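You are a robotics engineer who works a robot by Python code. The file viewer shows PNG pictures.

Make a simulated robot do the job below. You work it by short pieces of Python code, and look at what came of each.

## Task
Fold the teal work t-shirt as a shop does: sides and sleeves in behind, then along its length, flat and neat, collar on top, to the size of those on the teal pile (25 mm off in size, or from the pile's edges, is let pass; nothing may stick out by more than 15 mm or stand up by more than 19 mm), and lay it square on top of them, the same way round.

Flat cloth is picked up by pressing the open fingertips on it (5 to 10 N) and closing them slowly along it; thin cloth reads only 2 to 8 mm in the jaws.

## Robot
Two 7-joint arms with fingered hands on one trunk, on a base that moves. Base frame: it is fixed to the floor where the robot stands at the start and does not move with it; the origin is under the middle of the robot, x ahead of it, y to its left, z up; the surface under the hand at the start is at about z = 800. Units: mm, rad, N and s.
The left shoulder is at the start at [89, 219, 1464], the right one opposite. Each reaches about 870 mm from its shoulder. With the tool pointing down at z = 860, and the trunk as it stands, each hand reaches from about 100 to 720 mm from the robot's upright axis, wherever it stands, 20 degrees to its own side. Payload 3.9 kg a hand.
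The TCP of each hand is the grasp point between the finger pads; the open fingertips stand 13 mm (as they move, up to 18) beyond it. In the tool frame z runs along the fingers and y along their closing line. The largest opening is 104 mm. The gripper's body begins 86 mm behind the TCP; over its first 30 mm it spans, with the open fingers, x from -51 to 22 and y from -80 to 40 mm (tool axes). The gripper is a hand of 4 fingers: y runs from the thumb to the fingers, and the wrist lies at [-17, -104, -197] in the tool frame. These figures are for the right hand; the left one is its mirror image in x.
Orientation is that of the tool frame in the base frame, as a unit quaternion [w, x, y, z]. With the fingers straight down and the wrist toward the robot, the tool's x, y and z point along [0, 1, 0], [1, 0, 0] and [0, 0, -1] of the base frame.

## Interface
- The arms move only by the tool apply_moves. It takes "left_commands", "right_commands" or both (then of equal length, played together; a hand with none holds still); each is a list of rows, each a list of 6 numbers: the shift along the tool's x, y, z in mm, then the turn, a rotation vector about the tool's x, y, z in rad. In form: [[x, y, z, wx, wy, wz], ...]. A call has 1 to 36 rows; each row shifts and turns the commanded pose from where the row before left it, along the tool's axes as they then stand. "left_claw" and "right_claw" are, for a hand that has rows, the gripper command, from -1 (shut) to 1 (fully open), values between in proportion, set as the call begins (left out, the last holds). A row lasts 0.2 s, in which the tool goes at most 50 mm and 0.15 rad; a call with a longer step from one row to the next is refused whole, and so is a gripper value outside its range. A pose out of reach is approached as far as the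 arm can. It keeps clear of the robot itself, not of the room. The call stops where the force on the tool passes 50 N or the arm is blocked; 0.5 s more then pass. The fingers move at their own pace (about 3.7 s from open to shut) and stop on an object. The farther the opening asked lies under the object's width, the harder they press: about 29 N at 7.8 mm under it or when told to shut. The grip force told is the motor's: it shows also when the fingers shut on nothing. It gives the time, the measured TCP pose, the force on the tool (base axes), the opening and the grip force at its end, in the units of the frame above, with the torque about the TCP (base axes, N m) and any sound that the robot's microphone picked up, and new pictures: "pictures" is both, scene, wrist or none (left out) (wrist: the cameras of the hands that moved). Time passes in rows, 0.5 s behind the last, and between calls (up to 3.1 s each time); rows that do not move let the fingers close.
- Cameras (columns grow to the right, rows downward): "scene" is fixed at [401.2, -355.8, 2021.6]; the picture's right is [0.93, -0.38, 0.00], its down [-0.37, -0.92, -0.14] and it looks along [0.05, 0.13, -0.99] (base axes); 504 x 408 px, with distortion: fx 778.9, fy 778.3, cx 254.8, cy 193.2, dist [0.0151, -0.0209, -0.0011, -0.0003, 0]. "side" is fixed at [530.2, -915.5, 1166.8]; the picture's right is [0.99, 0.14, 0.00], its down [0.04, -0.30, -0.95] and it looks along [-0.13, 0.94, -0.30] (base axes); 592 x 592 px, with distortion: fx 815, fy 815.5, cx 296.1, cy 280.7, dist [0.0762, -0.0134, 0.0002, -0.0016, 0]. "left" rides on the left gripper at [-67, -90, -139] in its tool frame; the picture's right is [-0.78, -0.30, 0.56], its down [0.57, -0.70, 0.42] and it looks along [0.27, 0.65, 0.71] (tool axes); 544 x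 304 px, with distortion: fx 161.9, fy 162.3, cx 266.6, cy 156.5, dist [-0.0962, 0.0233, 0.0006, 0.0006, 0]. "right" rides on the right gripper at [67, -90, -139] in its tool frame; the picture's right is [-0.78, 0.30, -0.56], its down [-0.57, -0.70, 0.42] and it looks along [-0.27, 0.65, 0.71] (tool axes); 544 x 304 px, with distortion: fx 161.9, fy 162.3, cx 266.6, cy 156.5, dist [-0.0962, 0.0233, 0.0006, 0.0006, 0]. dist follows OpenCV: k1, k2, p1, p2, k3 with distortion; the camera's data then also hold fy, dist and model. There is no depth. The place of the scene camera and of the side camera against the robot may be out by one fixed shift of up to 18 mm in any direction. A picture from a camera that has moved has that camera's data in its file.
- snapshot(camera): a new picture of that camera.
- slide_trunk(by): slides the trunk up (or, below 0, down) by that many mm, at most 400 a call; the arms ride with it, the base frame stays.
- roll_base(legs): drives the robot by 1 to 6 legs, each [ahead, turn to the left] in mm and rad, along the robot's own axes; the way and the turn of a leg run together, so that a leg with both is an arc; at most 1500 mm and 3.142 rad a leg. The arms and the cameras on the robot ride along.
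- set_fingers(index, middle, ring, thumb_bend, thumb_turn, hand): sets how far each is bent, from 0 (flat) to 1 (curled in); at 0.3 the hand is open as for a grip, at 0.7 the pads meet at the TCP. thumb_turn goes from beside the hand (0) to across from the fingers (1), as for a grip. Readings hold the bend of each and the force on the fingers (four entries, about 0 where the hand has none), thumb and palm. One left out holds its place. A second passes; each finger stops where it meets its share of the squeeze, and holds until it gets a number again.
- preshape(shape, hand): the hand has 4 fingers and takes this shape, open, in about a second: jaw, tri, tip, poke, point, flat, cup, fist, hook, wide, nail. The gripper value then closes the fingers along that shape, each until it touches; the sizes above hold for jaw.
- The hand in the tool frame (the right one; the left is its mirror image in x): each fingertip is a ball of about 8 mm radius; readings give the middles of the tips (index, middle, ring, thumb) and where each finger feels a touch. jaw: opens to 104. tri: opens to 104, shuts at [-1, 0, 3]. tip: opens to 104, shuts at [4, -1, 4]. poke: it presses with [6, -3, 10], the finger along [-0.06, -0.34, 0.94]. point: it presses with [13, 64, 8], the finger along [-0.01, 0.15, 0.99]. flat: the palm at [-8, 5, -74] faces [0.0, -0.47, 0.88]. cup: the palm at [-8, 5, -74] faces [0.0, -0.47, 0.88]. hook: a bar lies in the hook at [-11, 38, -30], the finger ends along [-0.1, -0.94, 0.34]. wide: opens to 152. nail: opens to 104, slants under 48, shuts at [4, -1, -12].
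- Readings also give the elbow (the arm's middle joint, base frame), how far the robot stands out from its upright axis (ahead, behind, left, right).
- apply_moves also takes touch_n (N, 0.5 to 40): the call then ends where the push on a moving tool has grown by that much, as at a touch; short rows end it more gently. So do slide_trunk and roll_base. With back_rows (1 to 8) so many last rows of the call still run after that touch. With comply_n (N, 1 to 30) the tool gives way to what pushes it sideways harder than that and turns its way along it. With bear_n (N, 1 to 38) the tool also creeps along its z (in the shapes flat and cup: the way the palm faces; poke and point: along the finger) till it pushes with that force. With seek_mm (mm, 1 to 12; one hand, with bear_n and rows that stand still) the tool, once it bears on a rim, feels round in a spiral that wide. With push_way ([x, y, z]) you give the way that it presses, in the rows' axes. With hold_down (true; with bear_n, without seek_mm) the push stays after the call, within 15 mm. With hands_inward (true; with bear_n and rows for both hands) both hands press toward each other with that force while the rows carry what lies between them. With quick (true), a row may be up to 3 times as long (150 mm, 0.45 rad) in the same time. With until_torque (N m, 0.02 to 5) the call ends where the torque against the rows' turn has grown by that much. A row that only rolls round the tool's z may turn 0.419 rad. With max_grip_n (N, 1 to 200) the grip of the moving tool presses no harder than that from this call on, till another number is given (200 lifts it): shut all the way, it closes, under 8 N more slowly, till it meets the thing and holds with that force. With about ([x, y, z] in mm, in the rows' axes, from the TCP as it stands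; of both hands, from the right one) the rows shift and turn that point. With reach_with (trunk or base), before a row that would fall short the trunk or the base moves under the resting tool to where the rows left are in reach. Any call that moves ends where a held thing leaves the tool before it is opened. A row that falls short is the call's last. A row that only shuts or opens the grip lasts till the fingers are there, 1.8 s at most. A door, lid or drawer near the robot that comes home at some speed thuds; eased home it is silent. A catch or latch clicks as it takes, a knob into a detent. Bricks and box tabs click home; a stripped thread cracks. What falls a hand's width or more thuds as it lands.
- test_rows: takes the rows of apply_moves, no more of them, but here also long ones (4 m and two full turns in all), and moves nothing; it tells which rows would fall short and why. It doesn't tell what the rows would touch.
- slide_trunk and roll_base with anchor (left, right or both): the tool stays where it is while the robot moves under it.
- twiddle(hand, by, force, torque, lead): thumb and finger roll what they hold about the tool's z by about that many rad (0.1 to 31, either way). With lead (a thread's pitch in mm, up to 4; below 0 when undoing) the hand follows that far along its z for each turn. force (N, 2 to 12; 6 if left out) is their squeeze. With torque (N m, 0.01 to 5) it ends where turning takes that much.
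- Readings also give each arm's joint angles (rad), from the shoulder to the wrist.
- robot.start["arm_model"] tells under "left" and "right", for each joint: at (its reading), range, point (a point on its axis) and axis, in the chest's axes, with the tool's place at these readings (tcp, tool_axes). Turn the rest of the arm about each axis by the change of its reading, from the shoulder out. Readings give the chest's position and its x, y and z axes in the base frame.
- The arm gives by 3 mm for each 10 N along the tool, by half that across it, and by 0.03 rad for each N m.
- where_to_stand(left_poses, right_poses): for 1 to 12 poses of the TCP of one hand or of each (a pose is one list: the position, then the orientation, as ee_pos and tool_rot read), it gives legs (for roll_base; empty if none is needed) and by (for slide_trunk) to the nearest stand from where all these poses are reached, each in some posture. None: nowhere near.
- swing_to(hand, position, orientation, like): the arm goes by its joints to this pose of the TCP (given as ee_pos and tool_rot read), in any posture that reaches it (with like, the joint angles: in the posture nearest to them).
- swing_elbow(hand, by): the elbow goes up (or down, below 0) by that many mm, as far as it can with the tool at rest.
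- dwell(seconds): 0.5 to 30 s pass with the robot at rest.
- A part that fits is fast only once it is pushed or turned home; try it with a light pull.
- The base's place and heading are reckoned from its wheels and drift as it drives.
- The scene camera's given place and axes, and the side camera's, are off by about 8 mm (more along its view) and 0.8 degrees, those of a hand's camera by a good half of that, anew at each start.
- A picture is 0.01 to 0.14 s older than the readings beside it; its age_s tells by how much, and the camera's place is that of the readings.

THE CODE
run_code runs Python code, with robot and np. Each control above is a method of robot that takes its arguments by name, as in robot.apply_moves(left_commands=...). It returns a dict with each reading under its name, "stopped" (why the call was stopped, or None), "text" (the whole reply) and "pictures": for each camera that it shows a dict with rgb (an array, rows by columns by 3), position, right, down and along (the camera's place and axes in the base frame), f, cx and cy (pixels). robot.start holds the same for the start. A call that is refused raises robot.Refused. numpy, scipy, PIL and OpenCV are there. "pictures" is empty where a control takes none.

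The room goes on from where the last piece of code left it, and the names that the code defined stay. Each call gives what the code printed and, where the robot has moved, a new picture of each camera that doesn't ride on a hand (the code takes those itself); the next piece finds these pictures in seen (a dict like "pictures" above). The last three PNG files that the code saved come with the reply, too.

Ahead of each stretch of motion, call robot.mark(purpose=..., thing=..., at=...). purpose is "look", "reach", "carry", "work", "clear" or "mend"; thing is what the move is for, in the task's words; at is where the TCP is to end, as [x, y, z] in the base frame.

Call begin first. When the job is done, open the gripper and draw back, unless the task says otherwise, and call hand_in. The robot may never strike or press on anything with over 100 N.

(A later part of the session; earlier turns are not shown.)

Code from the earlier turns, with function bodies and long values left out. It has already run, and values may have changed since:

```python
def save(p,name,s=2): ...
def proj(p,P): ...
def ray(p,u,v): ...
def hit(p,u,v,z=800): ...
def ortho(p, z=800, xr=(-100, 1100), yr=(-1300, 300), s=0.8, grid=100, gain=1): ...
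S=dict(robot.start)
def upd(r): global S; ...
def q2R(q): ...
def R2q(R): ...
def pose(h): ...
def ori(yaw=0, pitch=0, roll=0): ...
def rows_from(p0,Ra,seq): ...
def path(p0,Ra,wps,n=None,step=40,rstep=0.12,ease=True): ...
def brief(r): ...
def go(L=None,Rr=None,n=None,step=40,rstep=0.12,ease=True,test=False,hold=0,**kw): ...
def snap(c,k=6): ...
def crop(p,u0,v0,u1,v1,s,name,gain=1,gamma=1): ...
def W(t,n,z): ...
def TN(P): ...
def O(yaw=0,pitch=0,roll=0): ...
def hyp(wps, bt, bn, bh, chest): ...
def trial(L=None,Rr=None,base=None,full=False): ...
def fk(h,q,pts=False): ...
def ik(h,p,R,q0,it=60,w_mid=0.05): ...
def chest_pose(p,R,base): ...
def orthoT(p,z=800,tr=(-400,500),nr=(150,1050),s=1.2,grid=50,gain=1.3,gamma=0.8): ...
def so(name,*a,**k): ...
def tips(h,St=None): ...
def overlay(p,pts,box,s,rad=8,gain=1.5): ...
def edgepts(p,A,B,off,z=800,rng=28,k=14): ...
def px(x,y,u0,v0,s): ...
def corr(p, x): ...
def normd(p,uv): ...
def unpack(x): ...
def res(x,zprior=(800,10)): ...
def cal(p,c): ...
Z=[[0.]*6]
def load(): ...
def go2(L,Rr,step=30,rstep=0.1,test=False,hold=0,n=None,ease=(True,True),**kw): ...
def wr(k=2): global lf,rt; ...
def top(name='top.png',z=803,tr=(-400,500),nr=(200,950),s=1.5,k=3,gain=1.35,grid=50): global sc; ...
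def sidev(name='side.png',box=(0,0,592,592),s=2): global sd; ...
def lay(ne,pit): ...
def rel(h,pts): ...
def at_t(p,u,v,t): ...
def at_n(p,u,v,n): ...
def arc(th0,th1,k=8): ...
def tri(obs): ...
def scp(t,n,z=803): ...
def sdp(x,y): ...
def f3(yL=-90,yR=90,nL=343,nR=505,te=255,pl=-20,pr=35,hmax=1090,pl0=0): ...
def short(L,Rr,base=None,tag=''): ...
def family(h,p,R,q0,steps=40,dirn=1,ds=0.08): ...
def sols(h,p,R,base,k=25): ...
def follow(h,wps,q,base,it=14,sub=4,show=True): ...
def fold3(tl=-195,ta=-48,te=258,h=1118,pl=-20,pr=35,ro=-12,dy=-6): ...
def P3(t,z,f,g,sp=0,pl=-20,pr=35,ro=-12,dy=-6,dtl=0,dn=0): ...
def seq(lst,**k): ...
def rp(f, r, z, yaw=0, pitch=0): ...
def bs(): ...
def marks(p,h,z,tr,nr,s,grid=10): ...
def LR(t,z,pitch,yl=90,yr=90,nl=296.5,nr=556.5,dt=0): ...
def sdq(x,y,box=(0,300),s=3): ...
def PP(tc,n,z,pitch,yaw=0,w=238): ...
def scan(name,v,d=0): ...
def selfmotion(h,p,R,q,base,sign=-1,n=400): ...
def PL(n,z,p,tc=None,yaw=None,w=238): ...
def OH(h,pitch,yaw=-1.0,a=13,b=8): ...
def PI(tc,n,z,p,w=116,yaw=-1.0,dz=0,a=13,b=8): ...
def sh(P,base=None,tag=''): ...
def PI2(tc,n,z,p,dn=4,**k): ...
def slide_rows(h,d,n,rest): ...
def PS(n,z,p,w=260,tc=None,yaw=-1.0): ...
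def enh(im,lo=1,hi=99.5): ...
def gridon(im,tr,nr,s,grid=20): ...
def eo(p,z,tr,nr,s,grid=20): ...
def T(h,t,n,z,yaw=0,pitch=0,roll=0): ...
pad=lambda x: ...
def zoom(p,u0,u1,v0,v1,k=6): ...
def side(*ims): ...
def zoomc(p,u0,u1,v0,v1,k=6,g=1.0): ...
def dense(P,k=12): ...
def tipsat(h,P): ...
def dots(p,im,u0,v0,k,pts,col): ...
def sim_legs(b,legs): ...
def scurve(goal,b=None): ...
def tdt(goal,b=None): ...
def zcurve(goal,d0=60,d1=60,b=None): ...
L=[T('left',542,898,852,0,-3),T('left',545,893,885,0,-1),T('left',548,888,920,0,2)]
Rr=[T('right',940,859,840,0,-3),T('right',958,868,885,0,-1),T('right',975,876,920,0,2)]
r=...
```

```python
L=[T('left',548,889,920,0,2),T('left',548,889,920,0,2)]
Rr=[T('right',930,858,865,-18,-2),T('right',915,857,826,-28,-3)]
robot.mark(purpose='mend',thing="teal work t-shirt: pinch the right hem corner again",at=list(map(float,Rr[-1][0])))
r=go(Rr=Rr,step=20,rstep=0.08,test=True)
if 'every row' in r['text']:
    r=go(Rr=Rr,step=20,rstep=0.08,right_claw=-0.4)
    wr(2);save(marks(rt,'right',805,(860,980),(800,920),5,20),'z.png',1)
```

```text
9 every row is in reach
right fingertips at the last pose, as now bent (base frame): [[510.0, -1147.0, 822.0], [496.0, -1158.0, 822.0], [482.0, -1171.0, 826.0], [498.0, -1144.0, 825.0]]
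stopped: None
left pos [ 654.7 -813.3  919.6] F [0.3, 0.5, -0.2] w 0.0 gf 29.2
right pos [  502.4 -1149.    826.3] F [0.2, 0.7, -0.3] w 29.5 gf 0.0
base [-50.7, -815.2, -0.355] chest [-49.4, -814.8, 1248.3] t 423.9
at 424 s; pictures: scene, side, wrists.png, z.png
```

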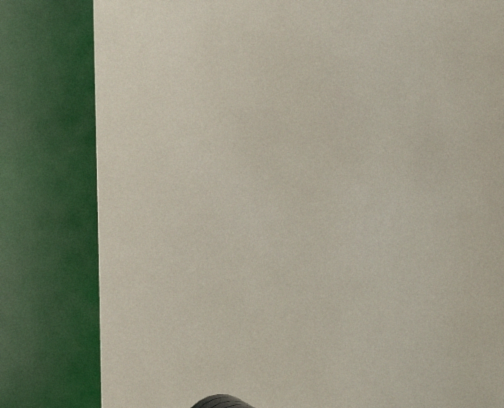

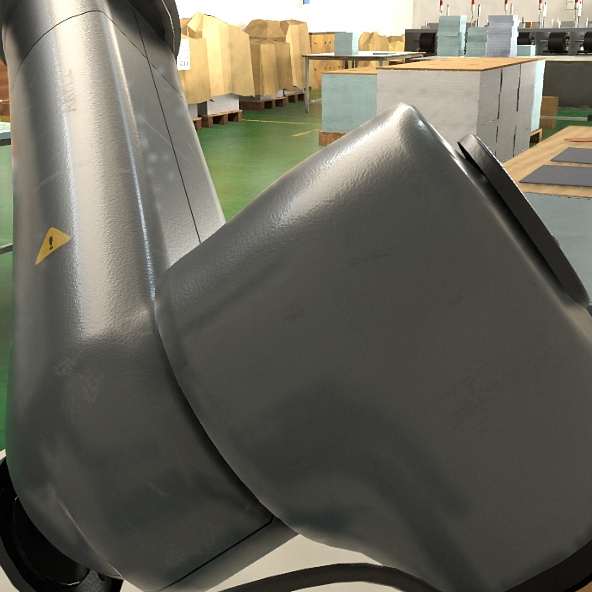

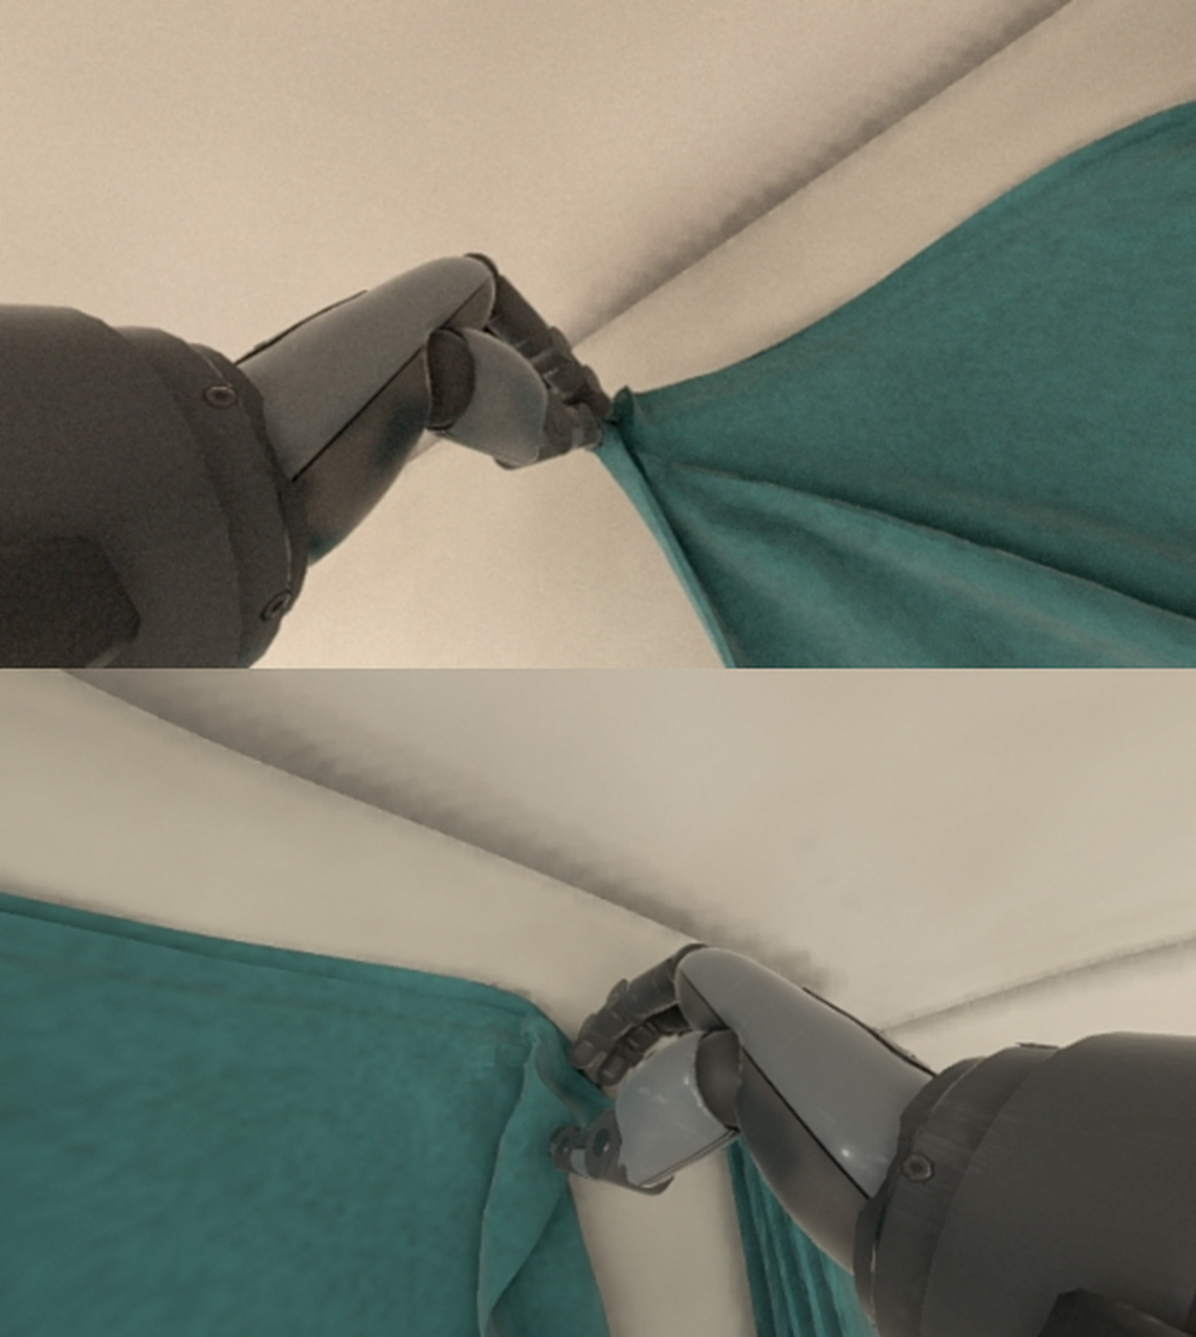

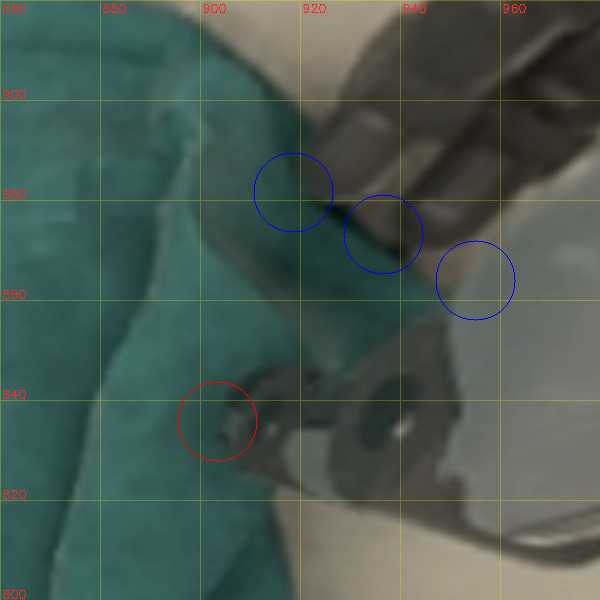

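```python
r=upd(robot.apply_moves(right_commands=slide_rows('right',W(-3,-4,-5),2,5),bear_n=7));print(r['stopped']);load()
r=upd(robot.apply_moves(right_commands=Z*8,right_claw=-1,bear_n=7));print(r['stopped']);load()
L=[T('left',548,889,920,0,2),T('left',549,888,922,0,2),T('left',550,887,925,0,2)]
Rr=[T('right',913,855,838,-26,-3),T('right',922,865,880,-15,-1),T('right',935,876,922,-3,2)]
robot.mark(purpose='mend',thing="teal work t-shirt: lift it by the hem corners",at=list(map(float,W(1000,600,1520))))
r=go2(L,Rr,step=20,test=True)
if 'every row' in r['text']: r=go2(L,Rr,step=20)
wr(3)
```

```text
None
left TN [548.5 887.8 919.9] F [0.5 0.  0.2] M [  48.  -136.2   75.8] cop y None cop x None tips z [916.  916.5 919.7 916.1] w 0.0 [0.1, 0.0, 0.1, 0.0, 0.0, 0.1]
right TN [911.7 853.3 813.8] F [-0.6 -0.4 -7. ] M [  5.  -48.7  22.5] cop y -0.7 cop x -7.0 tips z [808.1 808.3 812.5 811.5] w 30.5 [0.0, 0.1, 0.0, 0.0, 0.0, 0.0]
None
left TN [548.3 887.7 920.2] F [0.7 0.2 0.2] M [  63.5 -152.6   85.3] cop y None cop x None tips z [916.3 916.8 920.  916.4] w 0.0 [0.0, 0.0, 0.0, 0.0, 0.0, 0.0]
right TN [911.2 852.7 810.8] F [-0.3 -1.1 -7.2] M [ -4.2 -97.8  25. ] cop y 0.6 cop x -13.7 tips z [810.4 807.8 810.7 810.8] w 0.0 [0.0, 0.0, 0.1, 0.0, 0.0, 0.1]
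8 every row is in reach
rows 8 stopped None t 431.4
left TN [550.  887.9 924. ] F [0.4 0.3 0.1] M [  90.2 -108.9   75.5] cop y None cop x None tips z [920.2 920.5 923.6 920.1] w 0.0 [0.1, 0.0, 0.0, 0.1, 0.1, 0.0]
right TN [935.9 875.1 918.4] F [0.8 0.  0.3] M [-16.  -92.4  47. ] cop y None cop x None tips z [914.3 913.9 918.3 917.4] w 0.2 [0.0, 0.1, 0.0, 0.1, 0.0, 0.0]
at 432 s; pictures: scene, side, wrists.png
```

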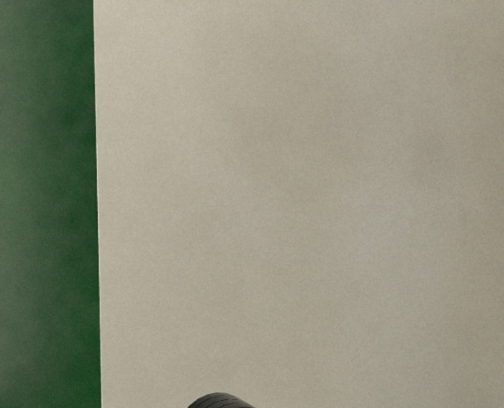

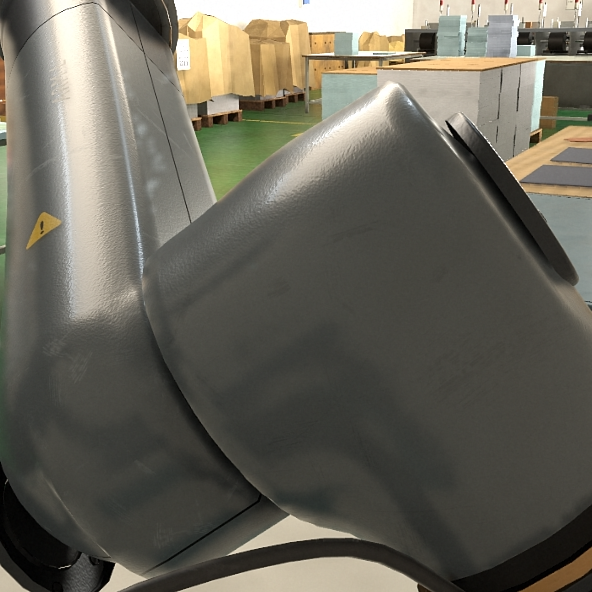

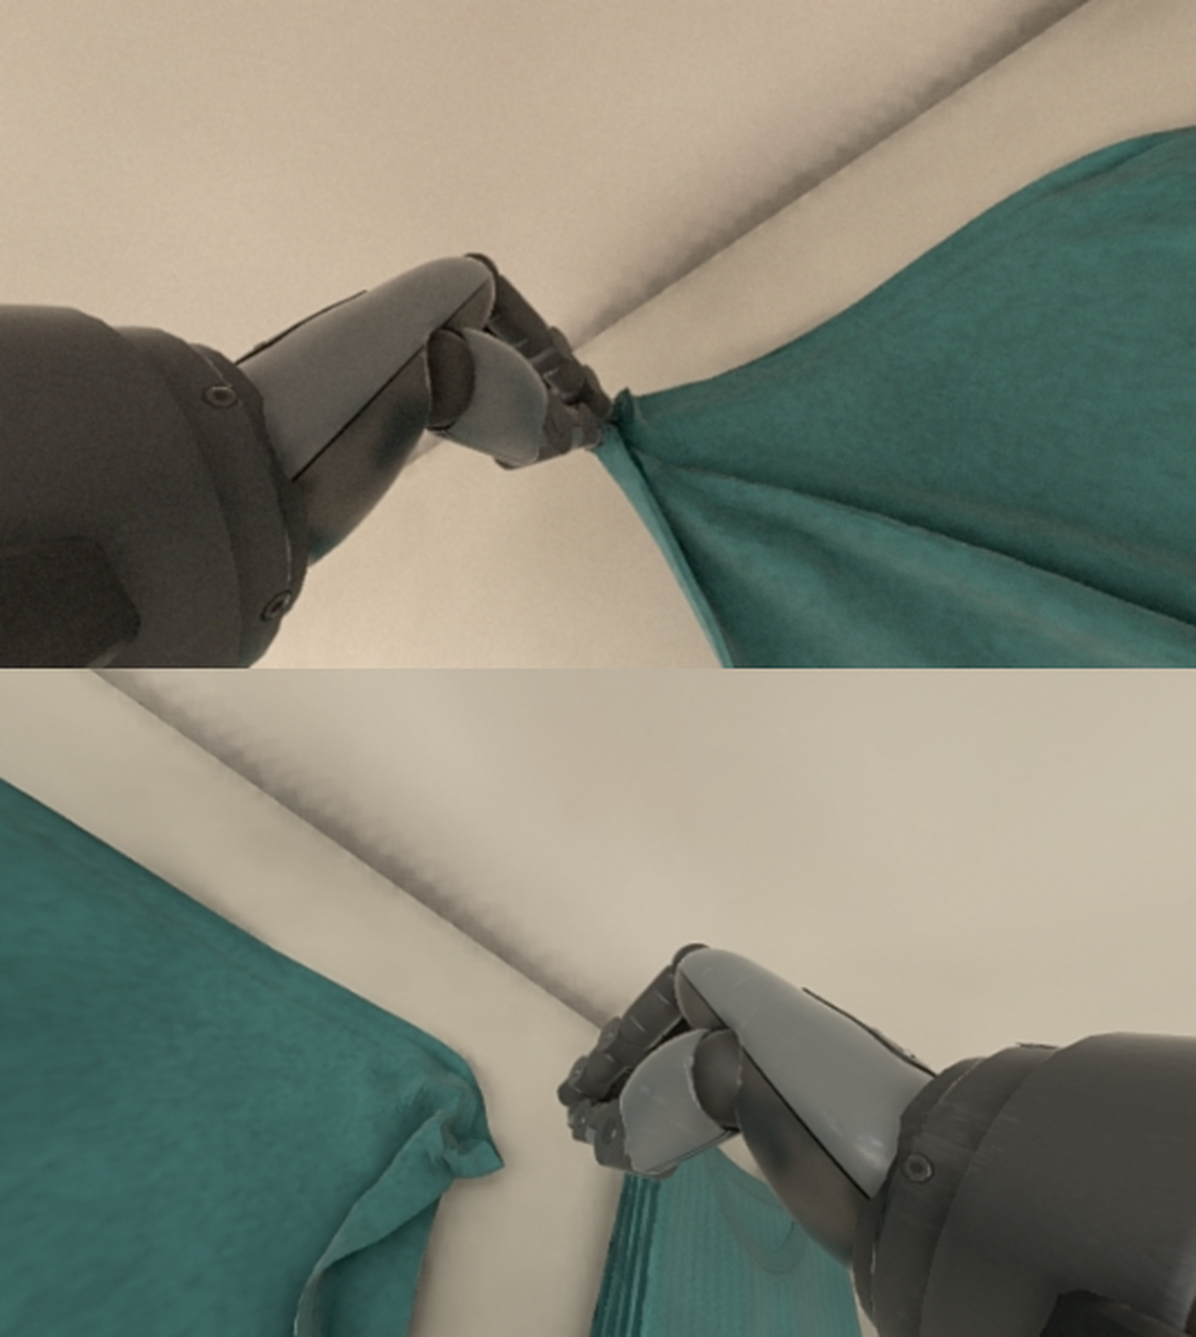

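```python
wr(6)
print(S['right_fingertips'],S['right_bend'],S['right_gripper_force'])
save(side(eo(rt,806,(820,1000),(750,930),4,20),zoomc(rt,160,300,150,270,6)),'z.png',1)
```

```text
[[6.8, 0.7, 4.1], [-11.2, 4.3, 4.6], [-29.7, 4.0, 0.2], [-2.8, -10.2, 0.7]] [0.7, 0.71, 0.71, 0.65, 1.0] 23.1
at 432 s; pictures: wrists.png, z.png
```

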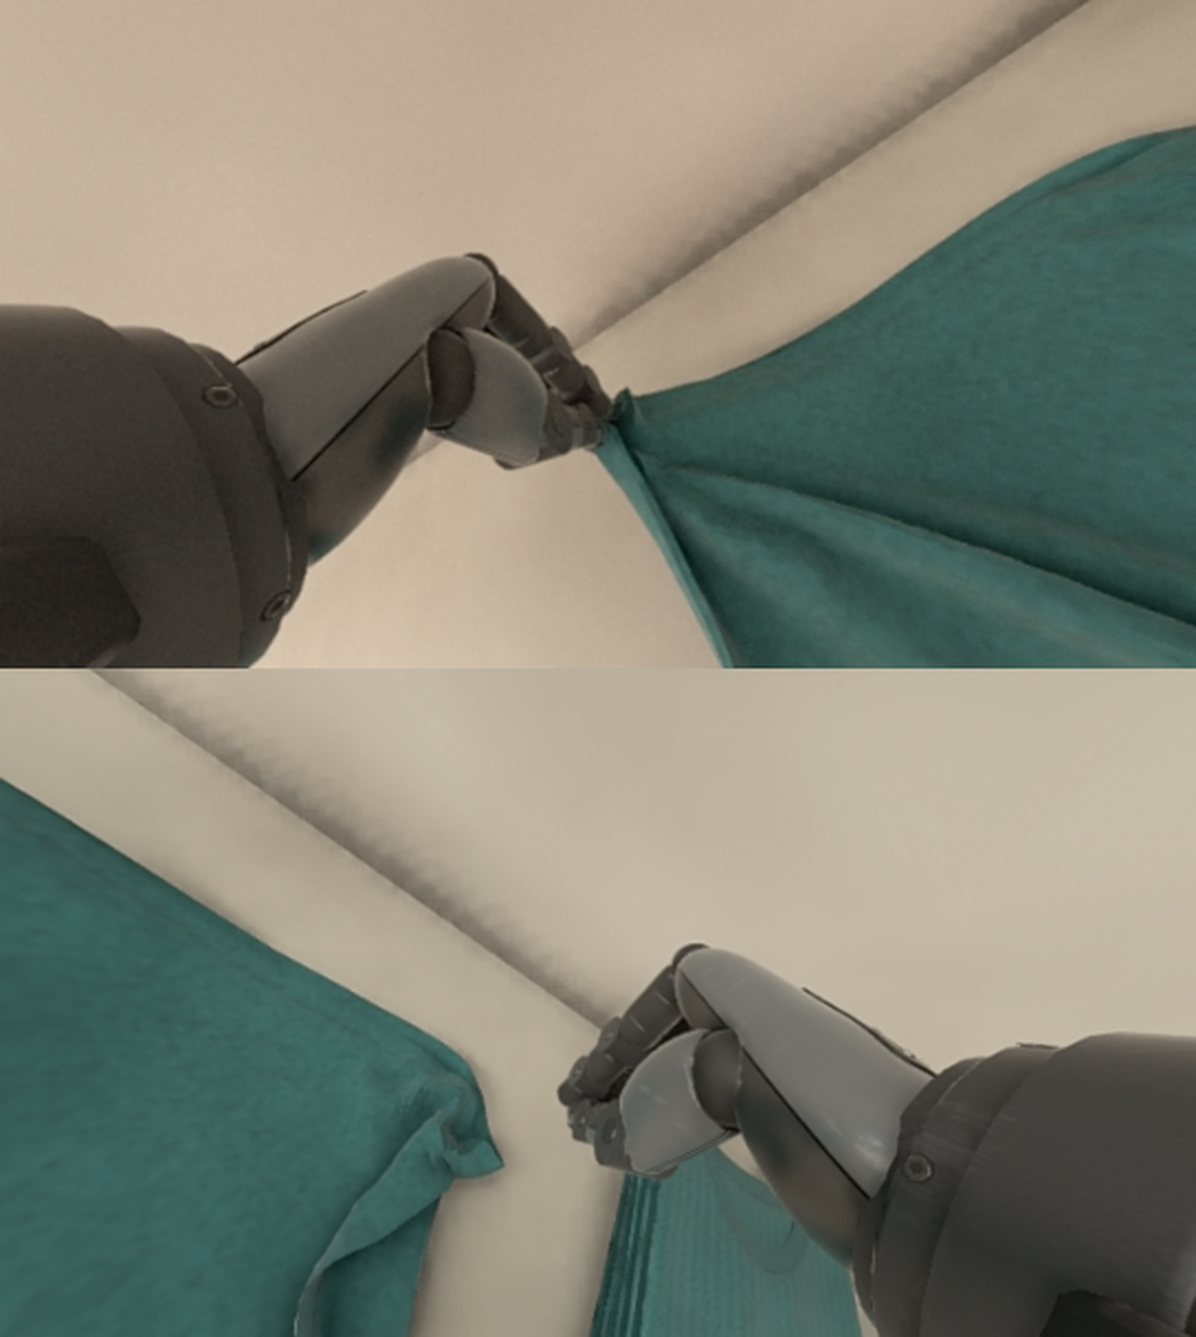

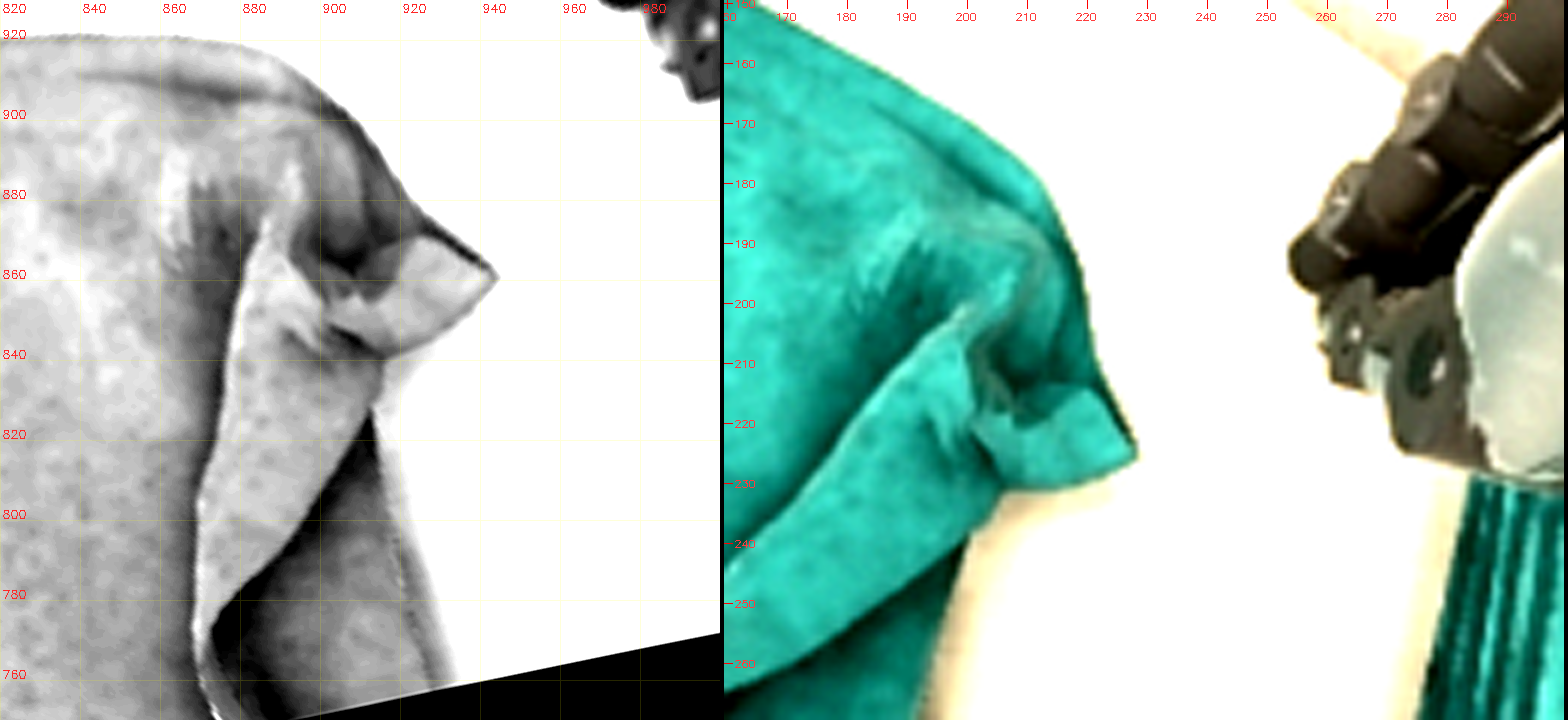

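```python
Rr=[T('right',910,856,870,-22,-2),T('right',898,847,827,-33,-3)]
robot.mark(purpose='mend',thing="teal work t-shirt: pinch the right hem corner with a wider grip",at=list(map(float,Rr[-1][0])))
r=go(Rr=Rr,step=16,rstep=0.07,test=True)
if 'every row' in r['text']:
    r=go(Rr=Rr,step=16,rstep=0.07,right_claw=-0.1)
    r=upd(robot.apply_moves(right_commands=Z*6,bear_n=6));print(r['stopped']);load()
    wr(2);a=marks(rt,'right',805,(840,980),(780,920),4.5,20)
    r=upd(robot.apply_moves(right_commands=Z*12,right_claw=-1,bear_n=6));print(r['stopped']);load();print(S['right_fingertips'],S['right_bend'],S['right_gripper_force'])
    wr(2);b=zoomc(rt,200,320,150,250,6)
    save(side(a,b),'z.png',1)
    r=upd(robot.apply_moves(right_commands=slide_rows('right',W(2,2,30),5,0)));print(r['stopped']);load()
    wr(2)
```

```text
10 every row is in reach
right fingertips at the last pose, as now bent (base frame): [[504.0, -1124.0, 824.0], [492.0, -1138.0, 824.0], [478.0, -1150.0, 827.0], [492.0, -1125.0, 827.0]]
stopped: None
left pos [ 652.9 -814.5  924.3] F [0.4, 0.4, 0.0] w 0.0 gf 29.3
right pos [  499.7 -1129.2   827. ] F [0.2, 0.6, -0.5] w 47.5 gf 0.1
base [-50.7, -815.2, -0.355] chest [-49.4, -814.7, 1248.2] t 434.0
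None
left TN [550.  886.6 924.6] F [0.4 0.3 0.2] M [  80.8 -105.6   75.6] cop y None cop x None tips z [920.8 921.1 924.2 920.7] w 0.0 [0.0, 0.0, 0.0, 0.0, 0.0, 0.0]
right TN [897.4 847.6 813.7] F [-0.2 -0.8 -5.3] M [-131.2 -122.5   64.7] cop y 24.9 cop x -23.2 tips z [808.3 808.2 812.8 812. ] w 47.5 [0.0, 0.0, 0.1, 0.0, 0.1, 0.0]
None
left TN [549.9 886.8 924.8] F [0.4 0.5 0.1] M [ 103.  -102.8   75.7] cop y None cop x None tips z [921.  921.3 924.4 920.9] w 0.0 [0.1, 0.1, 0.0, 0.1, 0.0, 0.0]
right TN [896.1 847.3 813.6] F [ 0.2 -0.9 -6.6] M [ 34.5 -60.7  22.9] cop y -5.2 cop x -9.3 tips z [809.5 810.2 813.9 812.4] w 0.0 [0.0, 0.0, 0.0, 0.0, 0.0, 0.1]
[[6.7, 1.9, 4.0], [-10.7, 2.4, 3.3], [-29.5, 0.4, -0.4], [-0.4, -16.0, 1.9]] [0.7, 0.71, 0.72, 0.64, 1.0] 29.1
None
left TN [549.8 887.8 924.4] F [0.4 0.4 0. ] M [ 93.6 -99.5  75.8] cop y None cop x None tips z [920.6 920.9 924.  920.5] w 0.0 [0.0, 0.0, 0.0, 0.0, 0.0, 0.0]
right TN [899.8 849.1 840.5] F [ 0.7 -0.4  0.3] M [-63.5 -95.9  54.6] cop y None cop x None tips z [836.4 835.9 840.8 837.9] w 0.0 [0.0, 0.0, 0.0, 0.1, 0.1, 0.0]
at 442 s; pictures: scene, side, z.png, wrists.png
```

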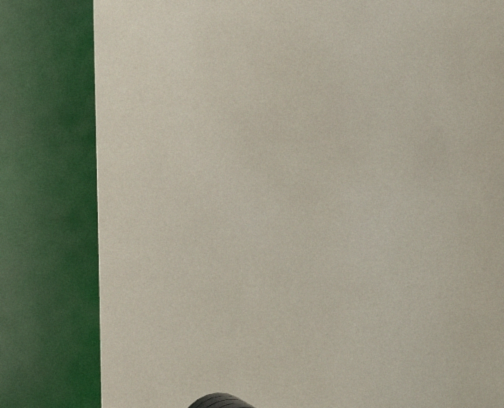

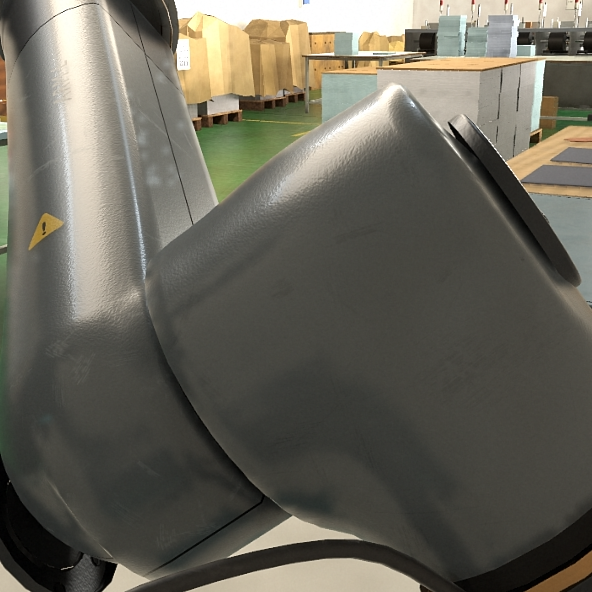

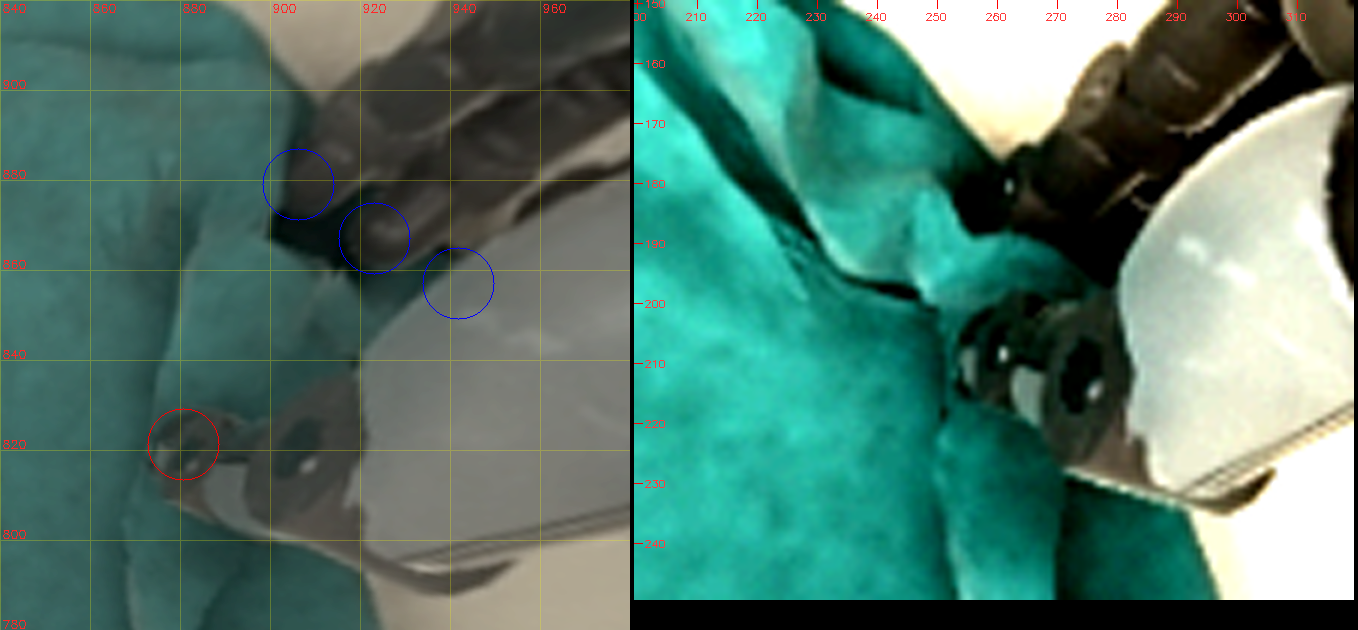

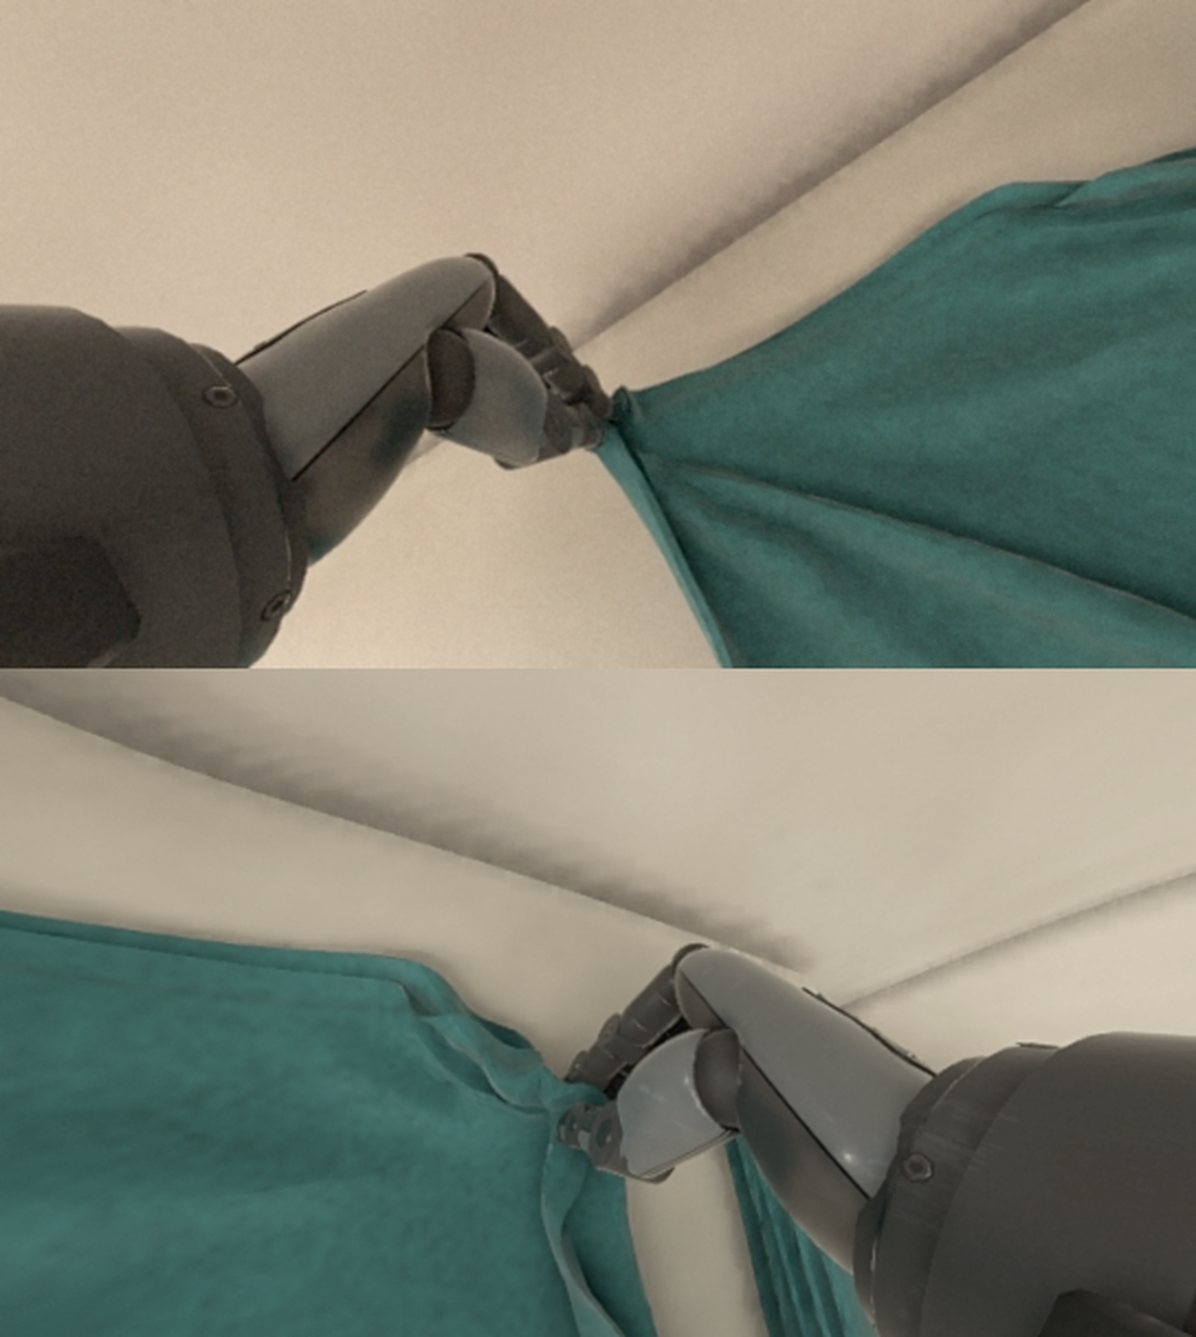

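```python
robot.mark(purpose='mend',thing="teal work t-shirt: draw the hem straight between its corners",at=list(map(float,W(955,875,920))))
r=go(Rr=[T('right',903,862,880,-22,-1),T('right',908,872,918,-10,2)],step=20)
r=upd(robot.apply_moves(right_commands=Z*1+slide_rows('right',W(42,0,2),8,0),max_grip_n=1.5,right_claw=-1));print(r['stopped']);load();print(S['right_gripper_force'],S['left_gripper_force'])
wr(3)
```

```text
stopped: None
left pos [ 653.3 -814.8  924.4] F [0.7, 0.3, 0.2] w 0.0 gf 28.7
right pos [  518.7 -1146.4   918.1] F [-0.3, 1.1, -0.7] w 0.0 gf 29.3
base [-50.7, -815.2, -0.355] chest [-49.4, -814.9, 1248.3] t 444.1
None
left TN [550.1 887.8 924.3] F [ 0.2  0.7 -0.1] M [  99.7 -112.2   75.3] cop y None cop x None tips z [920.5 920.8 923.9 920.4] w 0.0 [0.0, 0.0, 0.0, 0.0, 0.0, 0.0]
right TN [949.6 871.9 919.6] F [ 1.4 -0.4  0.5] M [ -36.5 -107.7   56.3] cop y None cop x None tips z [916.  914.7 920.  914.8] w 0.0 [0.0, 0.0, 0.1, 0.0, 0.1, 0.0]
1.6 29.0
at 448 s; pictures: scene, side, wrists.png
```

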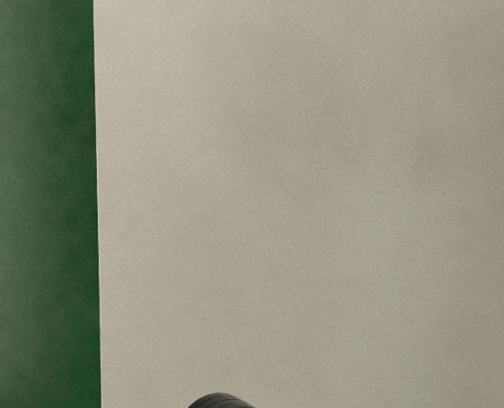

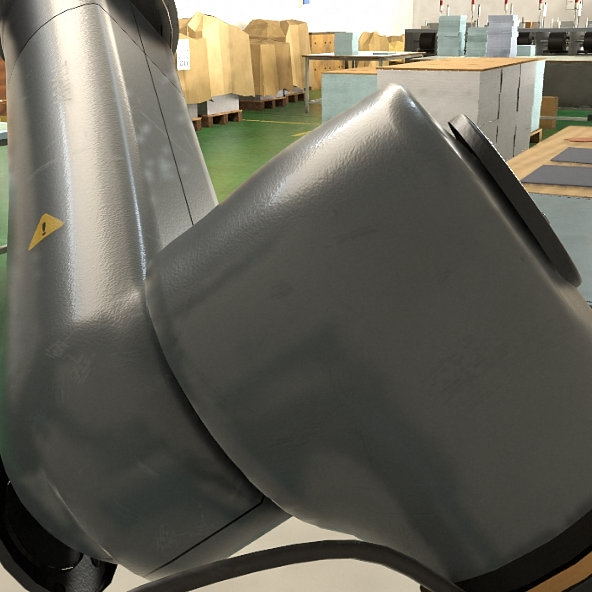

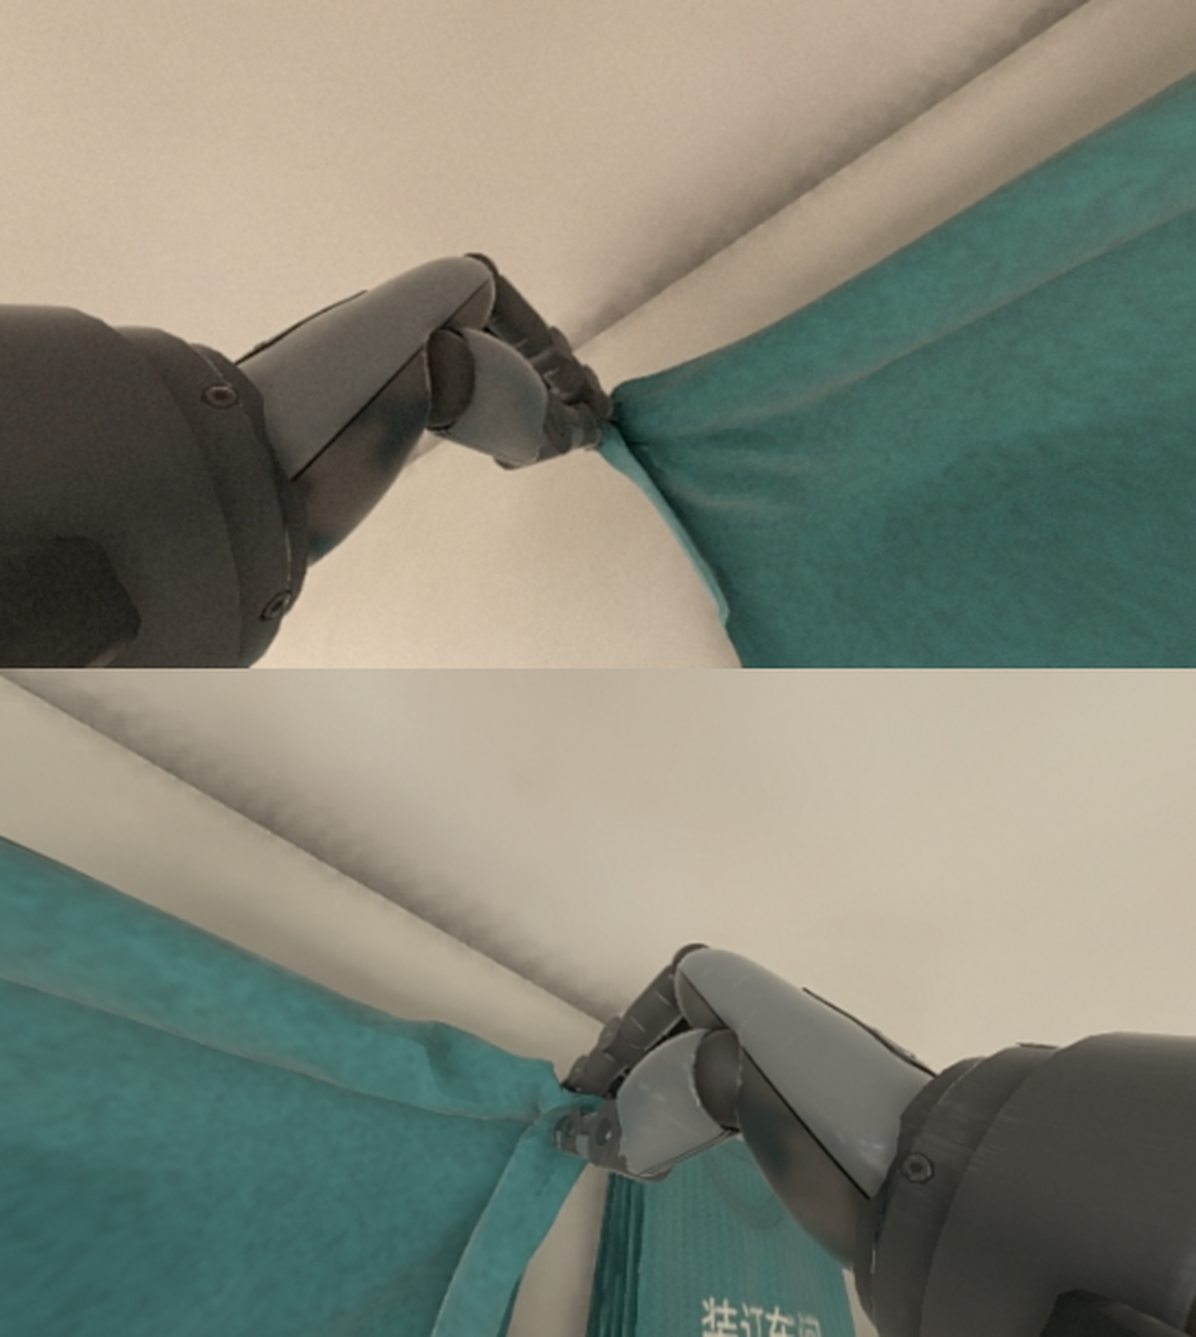

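```python
r=upd(robot.apply_moves(right_commands=slide_rows('right',W(20,0,0),6,0)));print(r['stopped']);load();print(S['right_gripper_force'],S['left_gripper_force'])
wr(4)
save(side(zoomc(lf,240,400,140,304,4),zoomc(rt,160,320,140,304,4)),'z.png',1)
```

```text
None
left TN [550.3 887.8 924.4] F [-0.4  0.6  0. ] M [  74.3 -124.1   64.7] cop y None cop x None tips z [920.6 920.9 923.9 920.5] w 0.0 [0.0, 0.1, 0.0, 0.1, 0.0, 0.0]
right TN [970.  872.1 919.4] F [ 1.9 -0.6  0.8] M [-65.5 -56.6  48.1] cop y None cop x None tips z [915.8 914.5 919.8 914. ] w 0.0 [0.1, 0.0, 0.0, 0.1, 0.0, 0.0]
1.5 29.1
at 449 s; pictures: scene, side, wrists.png, z.png
```

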